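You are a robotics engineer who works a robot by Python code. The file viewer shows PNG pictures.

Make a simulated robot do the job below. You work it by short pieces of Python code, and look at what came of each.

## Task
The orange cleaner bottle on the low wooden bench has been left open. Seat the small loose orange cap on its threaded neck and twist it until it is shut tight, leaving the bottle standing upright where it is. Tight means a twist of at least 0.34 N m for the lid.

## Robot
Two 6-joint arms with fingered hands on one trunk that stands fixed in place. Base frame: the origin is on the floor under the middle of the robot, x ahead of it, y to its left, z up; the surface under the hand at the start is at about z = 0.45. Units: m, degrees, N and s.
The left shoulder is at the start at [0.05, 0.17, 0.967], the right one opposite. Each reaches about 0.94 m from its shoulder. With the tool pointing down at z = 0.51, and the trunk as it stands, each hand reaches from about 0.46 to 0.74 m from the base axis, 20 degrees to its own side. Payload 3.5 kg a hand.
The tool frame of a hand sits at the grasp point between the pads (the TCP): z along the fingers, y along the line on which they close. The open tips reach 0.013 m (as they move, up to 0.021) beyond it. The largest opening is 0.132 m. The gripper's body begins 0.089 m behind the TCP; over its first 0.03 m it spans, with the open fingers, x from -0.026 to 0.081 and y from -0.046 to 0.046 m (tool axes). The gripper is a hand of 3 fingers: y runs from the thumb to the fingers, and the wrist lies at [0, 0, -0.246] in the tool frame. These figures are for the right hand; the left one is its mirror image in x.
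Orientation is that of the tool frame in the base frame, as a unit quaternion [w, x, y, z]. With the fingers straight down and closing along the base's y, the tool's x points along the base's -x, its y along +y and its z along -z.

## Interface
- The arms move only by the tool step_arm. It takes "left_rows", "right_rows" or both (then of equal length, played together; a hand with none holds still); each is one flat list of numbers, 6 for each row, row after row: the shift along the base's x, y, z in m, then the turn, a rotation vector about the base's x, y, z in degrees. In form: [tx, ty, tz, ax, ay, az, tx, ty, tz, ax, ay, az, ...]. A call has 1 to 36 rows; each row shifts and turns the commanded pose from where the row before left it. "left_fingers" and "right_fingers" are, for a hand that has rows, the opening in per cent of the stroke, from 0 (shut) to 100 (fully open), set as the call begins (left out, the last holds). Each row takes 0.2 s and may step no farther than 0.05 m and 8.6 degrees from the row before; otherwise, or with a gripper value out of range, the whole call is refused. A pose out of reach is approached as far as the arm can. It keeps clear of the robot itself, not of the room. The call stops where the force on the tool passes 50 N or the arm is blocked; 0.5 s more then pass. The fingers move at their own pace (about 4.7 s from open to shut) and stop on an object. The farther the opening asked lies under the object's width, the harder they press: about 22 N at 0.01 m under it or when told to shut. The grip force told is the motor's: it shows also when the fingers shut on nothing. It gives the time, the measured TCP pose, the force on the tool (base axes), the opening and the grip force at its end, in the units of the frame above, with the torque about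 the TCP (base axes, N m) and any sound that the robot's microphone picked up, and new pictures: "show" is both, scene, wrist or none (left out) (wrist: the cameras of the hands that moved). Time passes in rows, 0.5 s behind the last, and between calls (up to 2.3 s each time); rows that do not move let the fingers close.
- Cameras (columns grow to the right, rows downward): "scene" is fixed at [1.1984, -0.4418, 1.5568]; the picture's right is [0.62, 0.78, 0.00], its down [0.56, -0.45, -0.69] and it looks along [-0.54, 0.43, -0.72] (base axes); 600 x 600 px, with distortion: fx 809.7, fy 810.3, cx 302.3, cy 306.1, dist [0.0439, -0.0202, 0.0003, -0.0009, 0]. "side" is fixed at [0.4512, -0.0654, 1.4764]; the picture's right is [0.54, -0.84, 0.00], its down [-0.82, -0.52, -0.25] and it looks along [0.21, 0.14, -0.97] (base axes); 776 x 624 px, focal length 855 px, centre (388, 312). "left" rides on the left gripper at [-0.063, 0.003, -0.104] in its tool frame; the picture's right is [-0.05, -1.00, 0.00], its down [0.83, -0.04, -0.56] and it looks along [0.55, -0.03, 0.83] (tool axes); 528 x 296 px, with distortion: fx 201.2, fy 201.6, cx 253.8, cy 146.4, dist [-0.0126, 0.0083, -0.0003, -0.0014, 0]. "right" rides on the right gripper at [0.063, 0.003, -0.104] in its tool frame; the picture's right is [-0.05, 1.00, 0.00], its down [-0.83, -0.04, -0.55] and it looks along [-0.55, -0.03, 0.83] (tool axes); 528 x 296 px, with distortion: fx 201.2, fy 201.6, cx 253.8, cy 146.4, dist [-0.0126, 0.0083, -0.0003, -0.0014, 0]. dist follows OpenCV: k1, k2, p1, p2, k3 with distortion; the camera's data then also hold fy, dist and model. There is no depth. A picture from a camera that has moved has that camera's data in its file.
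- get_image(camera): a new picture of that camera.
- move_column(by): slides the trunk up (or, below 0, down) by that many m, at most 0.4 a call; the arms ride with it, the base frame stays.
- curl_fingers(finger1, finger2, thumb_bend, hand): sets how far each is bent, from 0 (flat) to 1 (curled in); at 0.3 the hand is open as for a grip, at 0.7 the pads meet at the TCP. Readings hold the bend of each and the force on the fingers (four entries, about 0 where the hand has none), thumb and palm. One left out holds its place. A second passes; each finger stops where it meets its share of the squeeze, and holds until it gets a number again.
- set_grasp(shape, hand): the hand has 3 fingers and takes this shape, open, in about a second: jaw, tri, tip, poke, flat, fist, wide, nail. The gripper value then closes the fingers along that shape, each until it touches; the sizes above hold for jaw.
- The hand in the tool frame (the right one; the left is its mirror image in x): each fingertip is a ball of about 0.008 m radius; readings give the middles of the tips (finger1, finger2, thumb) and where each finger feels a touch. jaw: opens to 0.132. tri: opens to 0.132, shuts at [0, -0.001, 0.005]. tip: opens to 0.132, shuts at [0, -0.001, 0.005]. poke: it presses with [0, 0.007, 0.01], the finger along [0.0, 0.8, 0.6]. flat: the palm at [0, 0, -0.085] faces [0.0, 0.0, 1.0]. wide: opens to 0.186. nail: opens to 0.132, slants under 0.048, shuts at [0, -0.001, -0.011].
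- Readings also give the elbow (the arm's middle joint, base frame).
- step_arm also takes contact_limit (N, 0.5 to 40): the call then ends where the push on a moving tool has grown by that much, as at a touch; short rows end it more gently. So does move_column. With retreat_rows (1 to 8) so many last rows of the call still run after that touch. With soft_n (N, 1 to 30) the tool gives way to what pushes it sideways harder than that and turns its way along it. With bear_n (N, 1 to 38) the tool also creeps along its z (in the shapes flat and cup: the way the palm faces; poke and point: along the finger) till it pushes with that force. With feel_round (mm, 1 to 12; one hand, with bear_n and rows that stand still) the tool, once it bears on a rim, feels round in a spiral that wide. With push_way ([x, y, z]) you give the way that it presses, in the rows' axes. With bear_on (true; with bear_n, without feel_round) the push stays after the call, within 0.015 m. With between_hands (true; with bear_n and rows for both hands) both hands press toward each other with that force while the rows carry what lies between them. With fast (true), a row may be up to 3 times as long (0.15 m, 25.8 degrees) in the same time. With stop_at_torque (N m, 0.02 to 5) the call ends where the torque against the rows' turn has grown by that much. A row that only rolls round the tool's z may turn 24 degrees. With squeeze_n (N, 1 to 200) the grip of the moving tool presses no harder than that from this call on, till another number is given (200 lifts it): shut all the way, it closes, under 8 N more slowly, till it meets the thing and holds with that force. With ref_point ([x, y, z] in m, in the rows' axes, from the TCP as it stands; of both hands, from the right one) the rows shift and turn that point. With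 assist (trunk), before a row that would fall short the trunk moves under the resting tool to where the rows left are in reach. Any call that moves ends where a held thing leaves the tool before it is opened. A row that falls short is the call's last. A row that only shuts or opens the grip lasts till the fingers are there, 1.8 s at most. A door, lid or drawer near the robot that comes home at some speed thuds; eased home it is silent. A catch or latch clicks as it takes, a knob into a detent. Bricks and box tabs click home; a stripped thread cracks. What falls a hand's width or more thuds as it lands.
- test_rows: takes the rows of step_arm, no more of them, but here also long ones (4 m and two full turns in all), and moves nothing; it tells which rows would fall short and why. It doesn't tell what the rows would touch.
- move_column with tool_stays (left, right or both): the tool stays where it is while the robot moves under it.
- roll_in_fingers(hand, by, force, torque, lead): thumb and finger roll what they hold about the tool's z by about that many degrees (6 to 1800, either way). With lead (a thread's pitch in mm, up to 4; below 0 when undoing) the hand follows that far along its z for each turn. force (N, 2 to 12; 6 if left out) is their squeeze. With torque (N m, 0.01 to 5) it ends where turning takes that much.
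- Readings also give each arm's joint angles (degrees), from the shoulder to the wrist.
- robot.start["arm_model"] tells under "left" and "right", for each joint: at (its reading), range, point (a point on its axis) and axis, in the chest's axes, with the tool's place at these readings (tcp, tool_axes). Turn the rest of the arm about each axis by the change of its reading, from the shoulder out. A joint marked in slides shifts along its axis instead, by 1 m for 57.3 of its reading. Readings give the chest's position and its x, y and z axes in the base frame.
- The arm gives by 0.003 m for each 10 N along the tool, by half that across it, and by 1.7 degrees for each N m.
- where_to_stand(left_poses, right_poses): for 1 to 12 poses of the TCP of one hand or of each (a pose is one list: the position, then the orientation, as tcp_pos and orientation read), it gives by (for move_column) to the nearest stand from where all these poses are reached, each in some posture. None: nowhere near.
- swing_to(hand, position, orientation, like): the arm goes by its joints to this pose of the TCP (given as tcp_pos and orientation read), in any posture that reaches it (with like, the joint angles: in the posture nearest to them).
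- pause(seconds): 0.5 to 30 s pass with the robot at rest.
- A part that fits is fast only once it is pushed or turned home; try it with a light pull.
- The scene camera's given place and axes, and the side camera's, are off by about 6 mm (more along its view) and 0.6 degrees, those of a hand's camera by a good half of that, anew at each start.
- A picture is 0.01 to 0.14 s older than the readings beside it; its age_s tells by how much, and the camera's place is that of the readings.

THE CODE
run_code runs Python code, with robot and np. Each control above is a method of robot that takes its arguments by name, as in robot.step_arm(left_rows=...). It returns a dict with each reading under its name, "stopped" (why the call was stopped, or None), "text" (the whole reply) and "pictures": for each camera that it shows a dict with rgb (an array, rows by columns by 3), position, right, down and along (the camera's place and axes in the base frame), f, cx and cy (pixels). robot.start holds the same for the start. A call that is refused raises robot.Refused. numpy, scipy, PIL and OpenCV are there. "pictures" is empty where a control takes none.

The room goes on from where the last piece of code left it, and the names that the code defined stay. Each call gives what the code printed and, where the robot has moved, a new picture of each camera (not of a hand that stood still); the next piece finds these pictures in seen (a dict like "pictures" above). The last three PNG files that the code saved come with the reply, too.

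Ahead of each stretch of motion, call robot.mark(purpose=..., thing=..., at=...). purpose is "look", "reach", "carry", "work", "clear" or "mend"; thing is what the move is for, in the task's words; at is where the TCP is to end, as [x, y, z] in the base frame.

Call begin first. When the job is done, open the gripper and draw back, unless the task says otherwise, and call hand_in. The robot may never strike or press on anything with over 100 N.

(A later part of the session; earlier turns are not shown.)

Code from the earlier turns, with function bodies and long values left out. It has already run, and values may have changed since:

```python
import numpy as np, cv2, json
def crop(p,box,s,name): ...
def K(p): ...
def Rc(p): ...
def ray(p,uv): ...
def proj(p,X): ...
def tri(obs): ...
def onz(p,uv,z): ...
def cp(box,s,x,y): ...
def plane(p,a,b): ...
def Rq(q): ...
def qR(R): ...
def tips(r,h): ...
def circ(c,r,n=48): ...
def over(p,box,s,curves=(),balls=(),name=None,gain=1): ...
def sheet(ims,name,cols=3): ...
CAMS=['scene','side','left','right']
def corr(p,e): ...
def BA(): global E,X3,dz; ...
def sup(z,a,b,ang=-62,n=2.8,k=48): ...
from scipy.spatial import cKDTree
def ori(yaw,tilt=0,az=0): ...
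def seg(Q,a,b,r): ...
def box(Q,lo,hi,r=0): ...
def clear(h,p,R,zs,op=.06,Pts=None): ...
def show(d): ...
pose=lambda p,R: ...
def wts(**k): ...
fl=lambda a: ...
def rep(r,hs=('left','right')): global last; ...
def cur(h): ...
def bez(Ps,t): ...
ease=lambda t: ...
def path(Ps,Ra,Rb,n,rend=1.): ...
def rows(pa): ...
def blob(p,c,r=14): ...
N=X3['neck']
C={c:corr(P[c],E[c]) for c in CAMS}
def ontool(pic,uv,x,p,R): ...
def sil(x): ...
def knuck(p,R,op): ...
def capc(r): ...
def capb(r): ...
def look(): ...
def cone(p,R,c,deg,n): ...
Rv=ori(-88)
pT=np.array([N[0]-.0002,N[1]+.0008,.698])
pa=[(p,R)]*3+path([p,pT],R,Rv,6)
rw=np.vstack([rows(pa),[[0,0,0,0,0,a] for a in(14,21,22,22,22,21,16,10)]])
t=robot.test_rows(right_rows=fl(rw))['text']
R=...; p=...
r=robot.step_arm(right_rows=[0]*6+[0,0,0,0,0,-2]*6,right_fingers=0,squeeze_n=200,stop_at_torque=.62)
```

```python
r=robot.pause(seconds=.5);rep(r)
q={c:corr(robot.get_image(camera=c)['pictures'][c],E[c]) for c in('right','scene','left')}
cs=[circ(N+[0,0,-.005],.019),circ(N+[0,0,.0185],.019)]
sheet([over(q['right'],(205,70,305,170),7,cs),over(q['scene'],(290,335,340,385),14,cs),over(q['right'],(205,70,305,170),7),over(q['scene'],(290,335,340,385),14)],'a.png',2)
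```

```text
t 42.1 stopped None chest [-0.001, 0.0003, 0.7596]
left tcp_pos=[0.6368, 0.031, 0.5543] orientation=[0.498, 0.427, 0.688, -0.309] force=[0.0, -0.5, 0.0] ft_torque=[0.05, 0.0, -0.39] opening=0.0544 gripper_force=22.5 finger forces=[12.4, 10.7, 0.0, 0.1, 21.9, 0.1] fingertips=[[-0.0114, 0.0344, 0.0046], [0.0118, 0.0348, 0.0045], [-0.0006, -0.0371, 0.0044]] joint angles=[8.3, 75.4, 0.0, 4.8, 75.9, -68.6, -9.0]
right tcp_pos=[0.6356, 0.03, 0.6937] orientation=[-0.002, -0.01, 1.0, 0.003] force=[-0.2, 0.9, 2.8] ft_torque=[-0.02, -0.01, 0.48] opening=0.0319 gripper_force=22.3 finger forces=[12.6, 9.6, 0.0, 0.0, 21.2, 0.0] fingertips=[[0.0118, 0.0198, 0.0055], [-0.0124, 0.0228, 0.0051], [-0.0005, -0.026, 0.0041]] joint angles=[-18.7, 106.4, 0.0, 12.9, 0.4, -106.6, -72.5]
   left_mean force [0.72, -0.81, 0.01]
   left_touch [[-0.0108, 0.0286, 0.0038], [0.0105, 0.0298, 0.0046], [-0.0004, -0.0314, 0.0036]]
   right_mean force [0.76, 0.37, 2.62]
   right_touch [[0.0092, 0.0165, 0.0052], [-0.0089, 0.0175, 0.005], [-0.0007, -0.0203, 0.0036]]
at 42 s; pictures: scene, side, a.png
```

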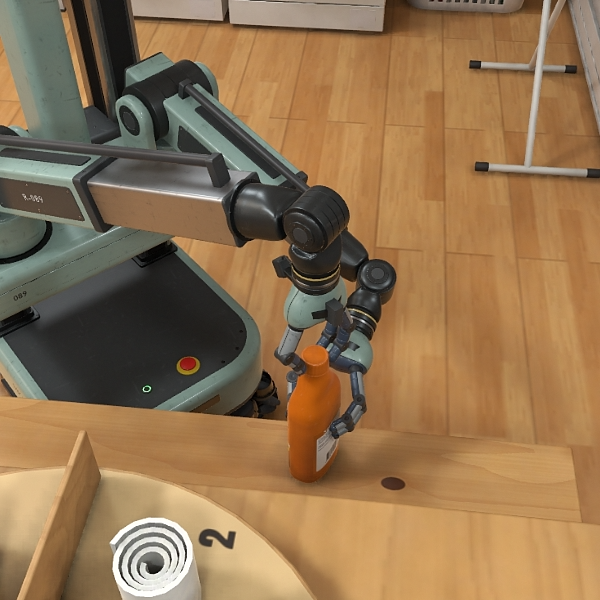

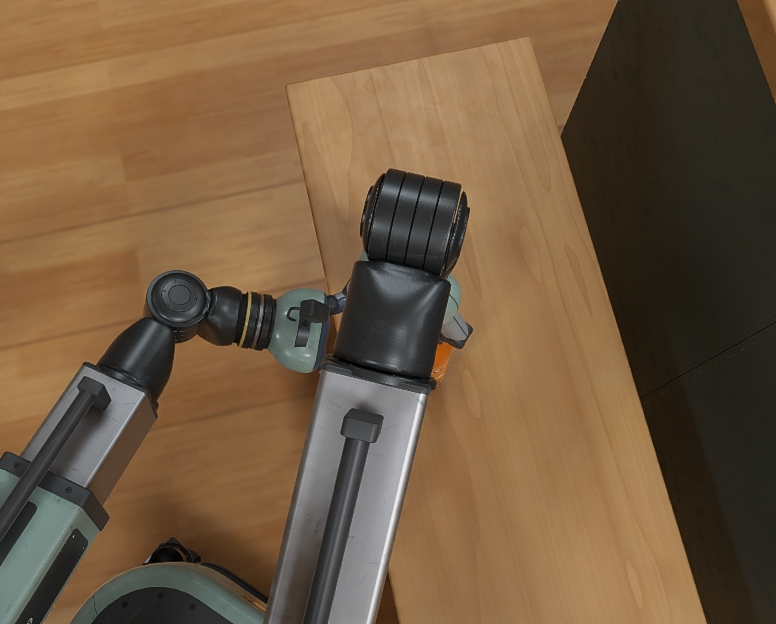

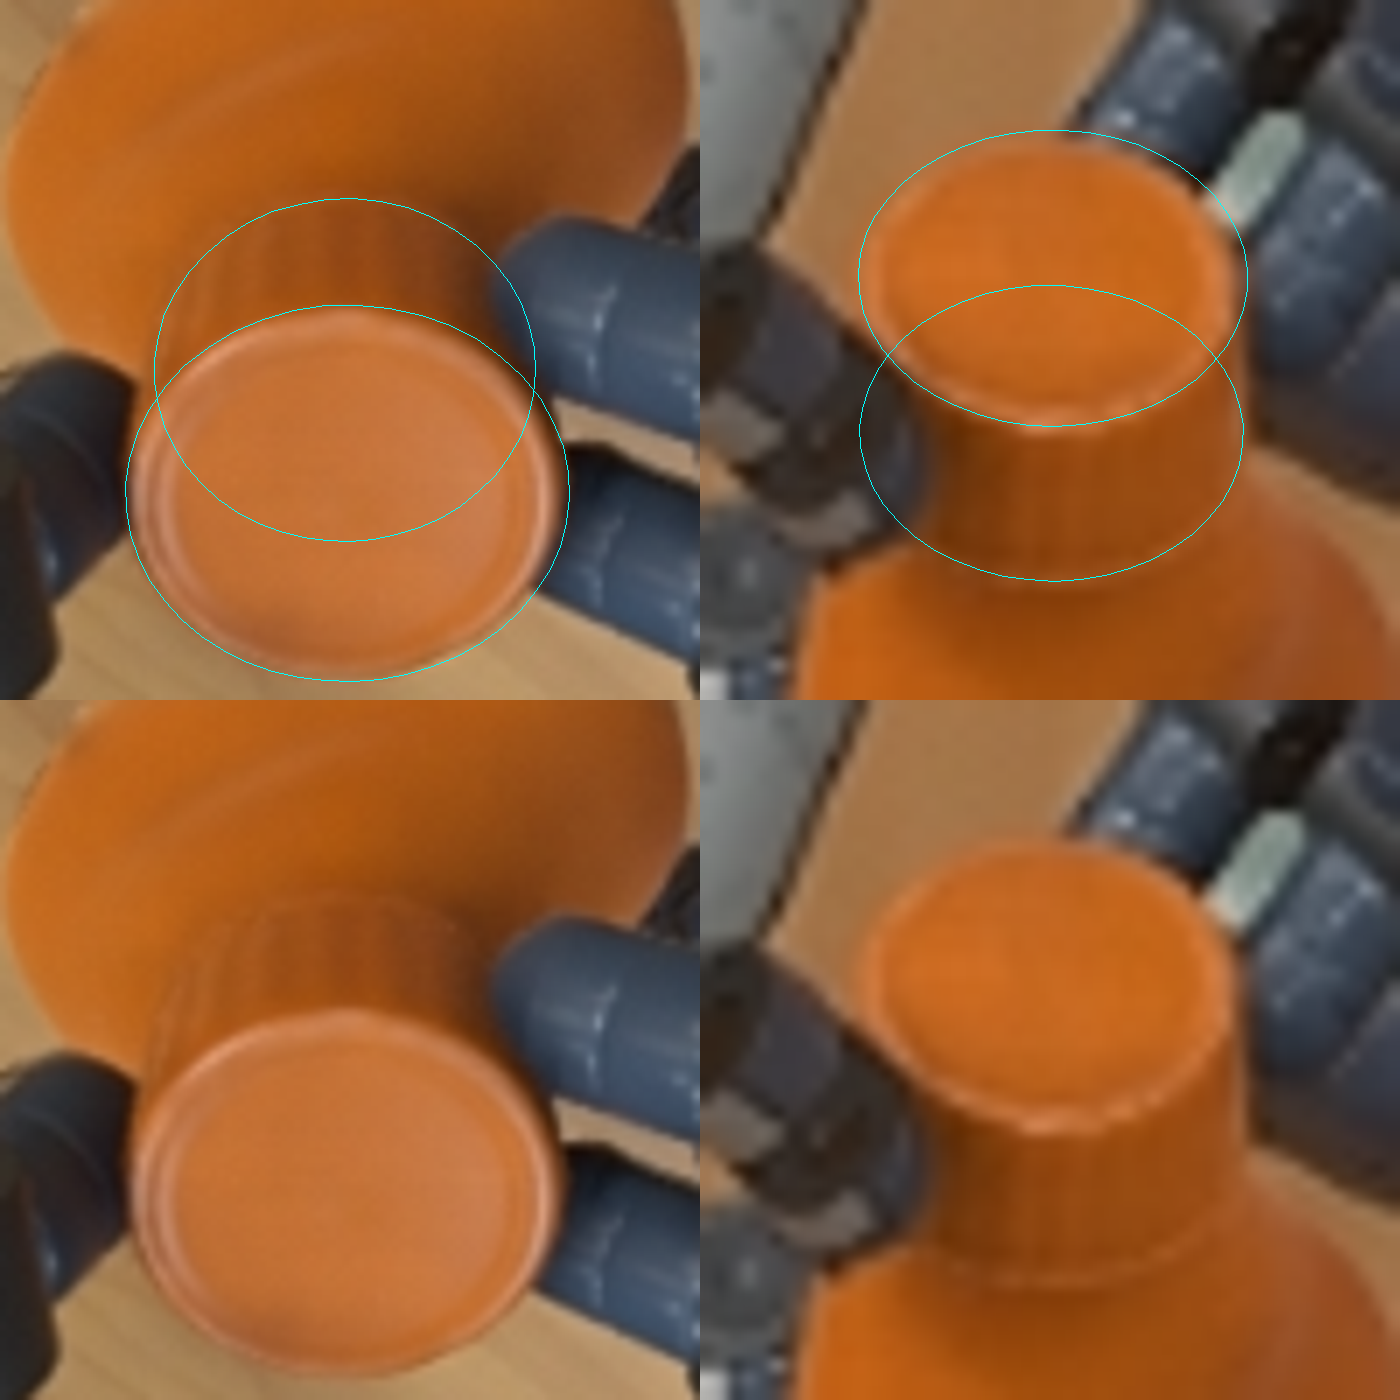

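```python
p,R=cur('right');pe=p+[0,-.11,.075]
pa=[(p,R)]*4+path([p,p+[0,0,.06],p+[0,-.02,.075],pe],R,R,9)
t=robot.test_rows(right_rows=fl(rows(pa)))['text'];print(t[:80])
CP=np.vstack([circ([N[0],N[1],z],rr,60) for z in np.arange(.679,.704,.002) for rr in(.019,.012,.005)])
dmin=min((cKDTree(CP).query(a+b.apply([[.012,.034,.007],[-.012,.034,.007],[0,-.035,.007]]))[0]-.008).min() for a,b in pa);print(dmin)
if t.startswith('every') and dmin>.003:
    robot.mark(purpose='clear',thing='orange cap',at=fl(pe))
    r=robot.step_arm(right_rows=fl(rows(pa)),right_fingers=65);rep(r)
    pl,Rl=cur('left');ple=pl-Rl.apply([0,0,.15])
    pa=[(pl,Rl)]*4+path([pl,ple],Rl,Rl,9)
    t=robot.test_rows(left_rows=fl(rows(pa)))['text'];print(t[:80])
    if t.startswith('every') and r['stopped'] is None:
        robot.mark(purpose='clear',thing='orange cleaner bottle',at=fl(ple))
        r=robot.step_arm(left_rows=fl(rows(pa)),left_fingers=90);rep(r)
q={c:corr(robot.get_image(camera=c)['pictures'][c],E[c]) for c in CAMS}
sheet([over(C['side'],(345,270,465,400),5),over(q['side'],(345,270,465,400),5),over(C['scene'],(255,335,375,490),5),over(q['scene'],(255,335,375,490),5)],'a.png',2)
```

```text
every row is in reach
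right fingertips at the last pose, as now bent (base frame
0.007346328009189695
t 46.2 stopped None chest [-0.0009, 0.0002, 0.7595]
left tcp_pos=[0.6371, 0.0312, 0.5542] orientation=[0.5, 0.423, 0.69, -0.307] force=[-0.2, -0.9, -0.2] ft_torque=[0.07, 0.03, -0.05] opening=0.0542 gripper_force=21.8 finger forces=[12.0, 10.8, 0.0, 0.1, 21.9, 0.1] fingertips=[[-0.0114, 0.0344, 0.0046], [0.0118, 0.0348, 0.0045], [-0.0006, -0.0371, 0.0044]] joint angles=[8.2, 75.3, 0.0, 4.7, 76.1, -68.0, -8.9]
right tcp_pos=[0.6346, -0.0785, 0.7684] orientation=[-0.002, -0.005, 1.0, 0.004] force=[0.0, -0.6, -0.4] ft_torque=[-0.01, 0.0, 0.01] opening=0.0854 gripper_force=0.0 finger forces=[0.0, 0.0, 0.1, 0.0, 0.0, 0.0] fingertips=[[0.0119, 0.0511, 0.005], [-0.0126, 0.0511, 0.0062], [0.0001, -0.052, 0.004]] joint angles=[-8.7, 113.5, 0.0, 12.9, 0.5, -113.6, -81.6]
   left_touch [[-0.0113, 0.0292, 0.0042], [0.0107, 0.0303, 0.0049], [0.0001, -0.0327, 0.0034]]
   right joints allow a turn about the tool's z of [250.0, -90.0]
every row is in reach
left fingertips at the last pose, as now bent (base frame)
t 50.5 stopped None chest [-0.001, 0.0003, 0.7595]
left tcp_pos=[0.5734, 0.1582, 0.599] orientation=[0.501, 0.422, 0.691, -0.307] force=[-0.1, 0.4, 0.5] ft_torque=[0.01, -0.02, -0.02] opening=0.1197 gripper_force=0.0 finger forces=[0.1, 0.0, 0.2, 0.1, 0.1, 0.0] fingertips=[[-0.0122, 0.0675, 0.0059], [0.0126, 0.0673, 0.0063], [-0.0003, -0.068, 0.0027]] joint angles=[25.3, 79.8, 0.0, 2.7, 72.5, -85.1, -9.1]
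right tcp_pos=[0.6348, -0.0784, 0.7687] orientation=[-0.002, -0.004, 1.0, 0.002] force=[-0.5, -0.1, -0.2] ft_torque=[0.0, -0.01, 0.0] opening=0.0854 gripper_force=0.0 finger forces=[0.0, 0.0, 0.0, 0.0, 0.0, 0.0] fingertips=[[0.0119, 0.0511, 0.005], [-0.0126, 0.0511, 0.0062], [0.0001, -0.052, 0.004]] joint angles=[-8.7, 113.5, 0.0, 12.9, 0.4, -113.6, -81.6]
   left joints allow a turn about the tool's z of [160.0, -180.0]
at 50 s; pictures: scene, right, left, side, a.png
```

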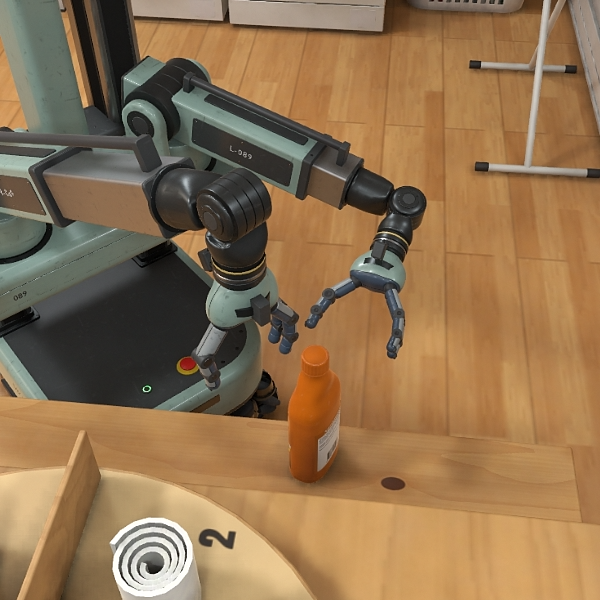

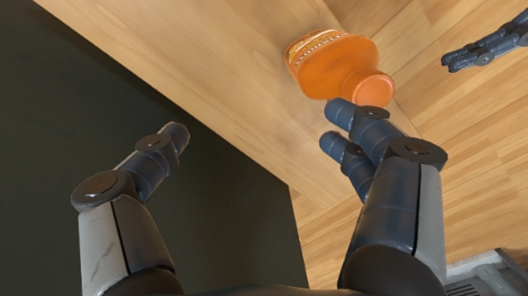

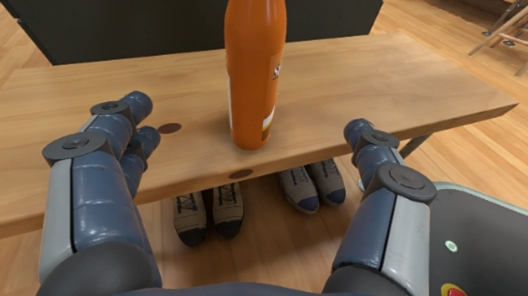

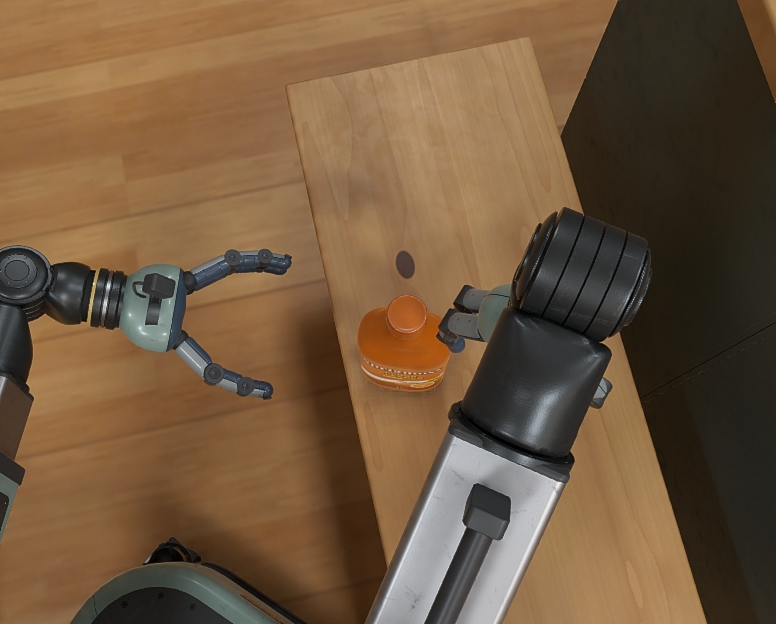

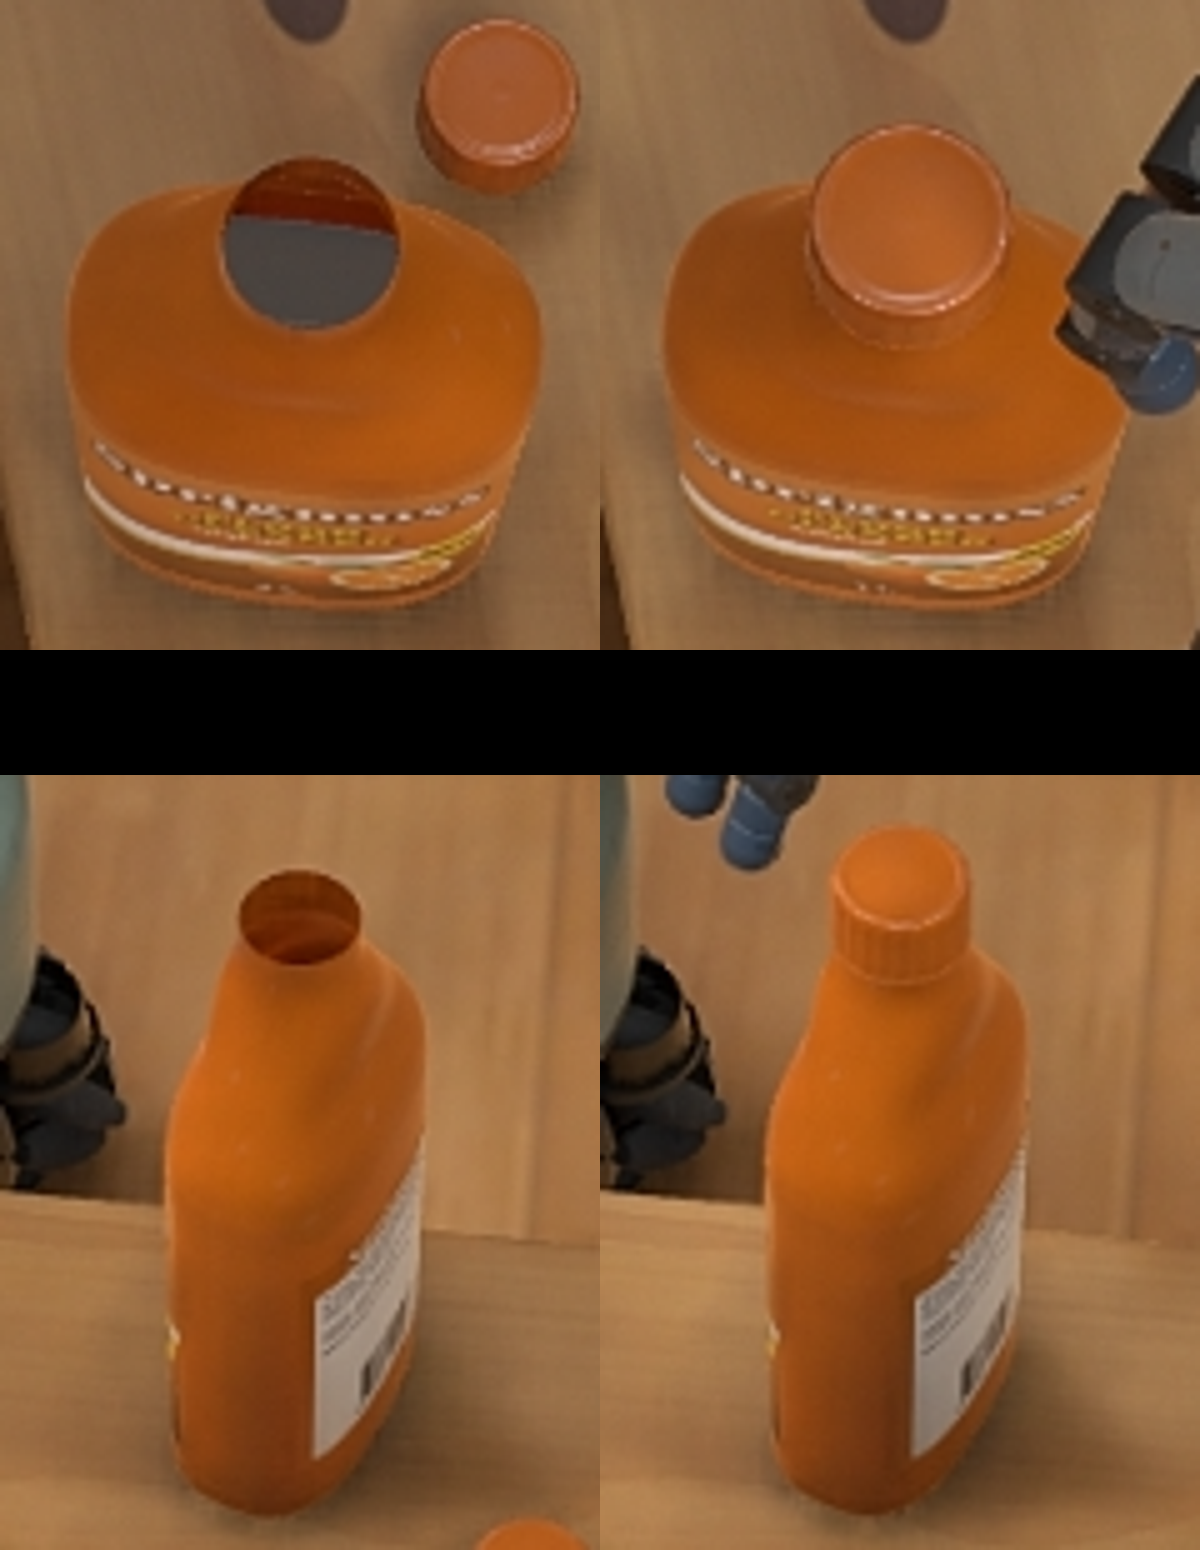

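Request:
hand_in()

```text
Handed in.
```

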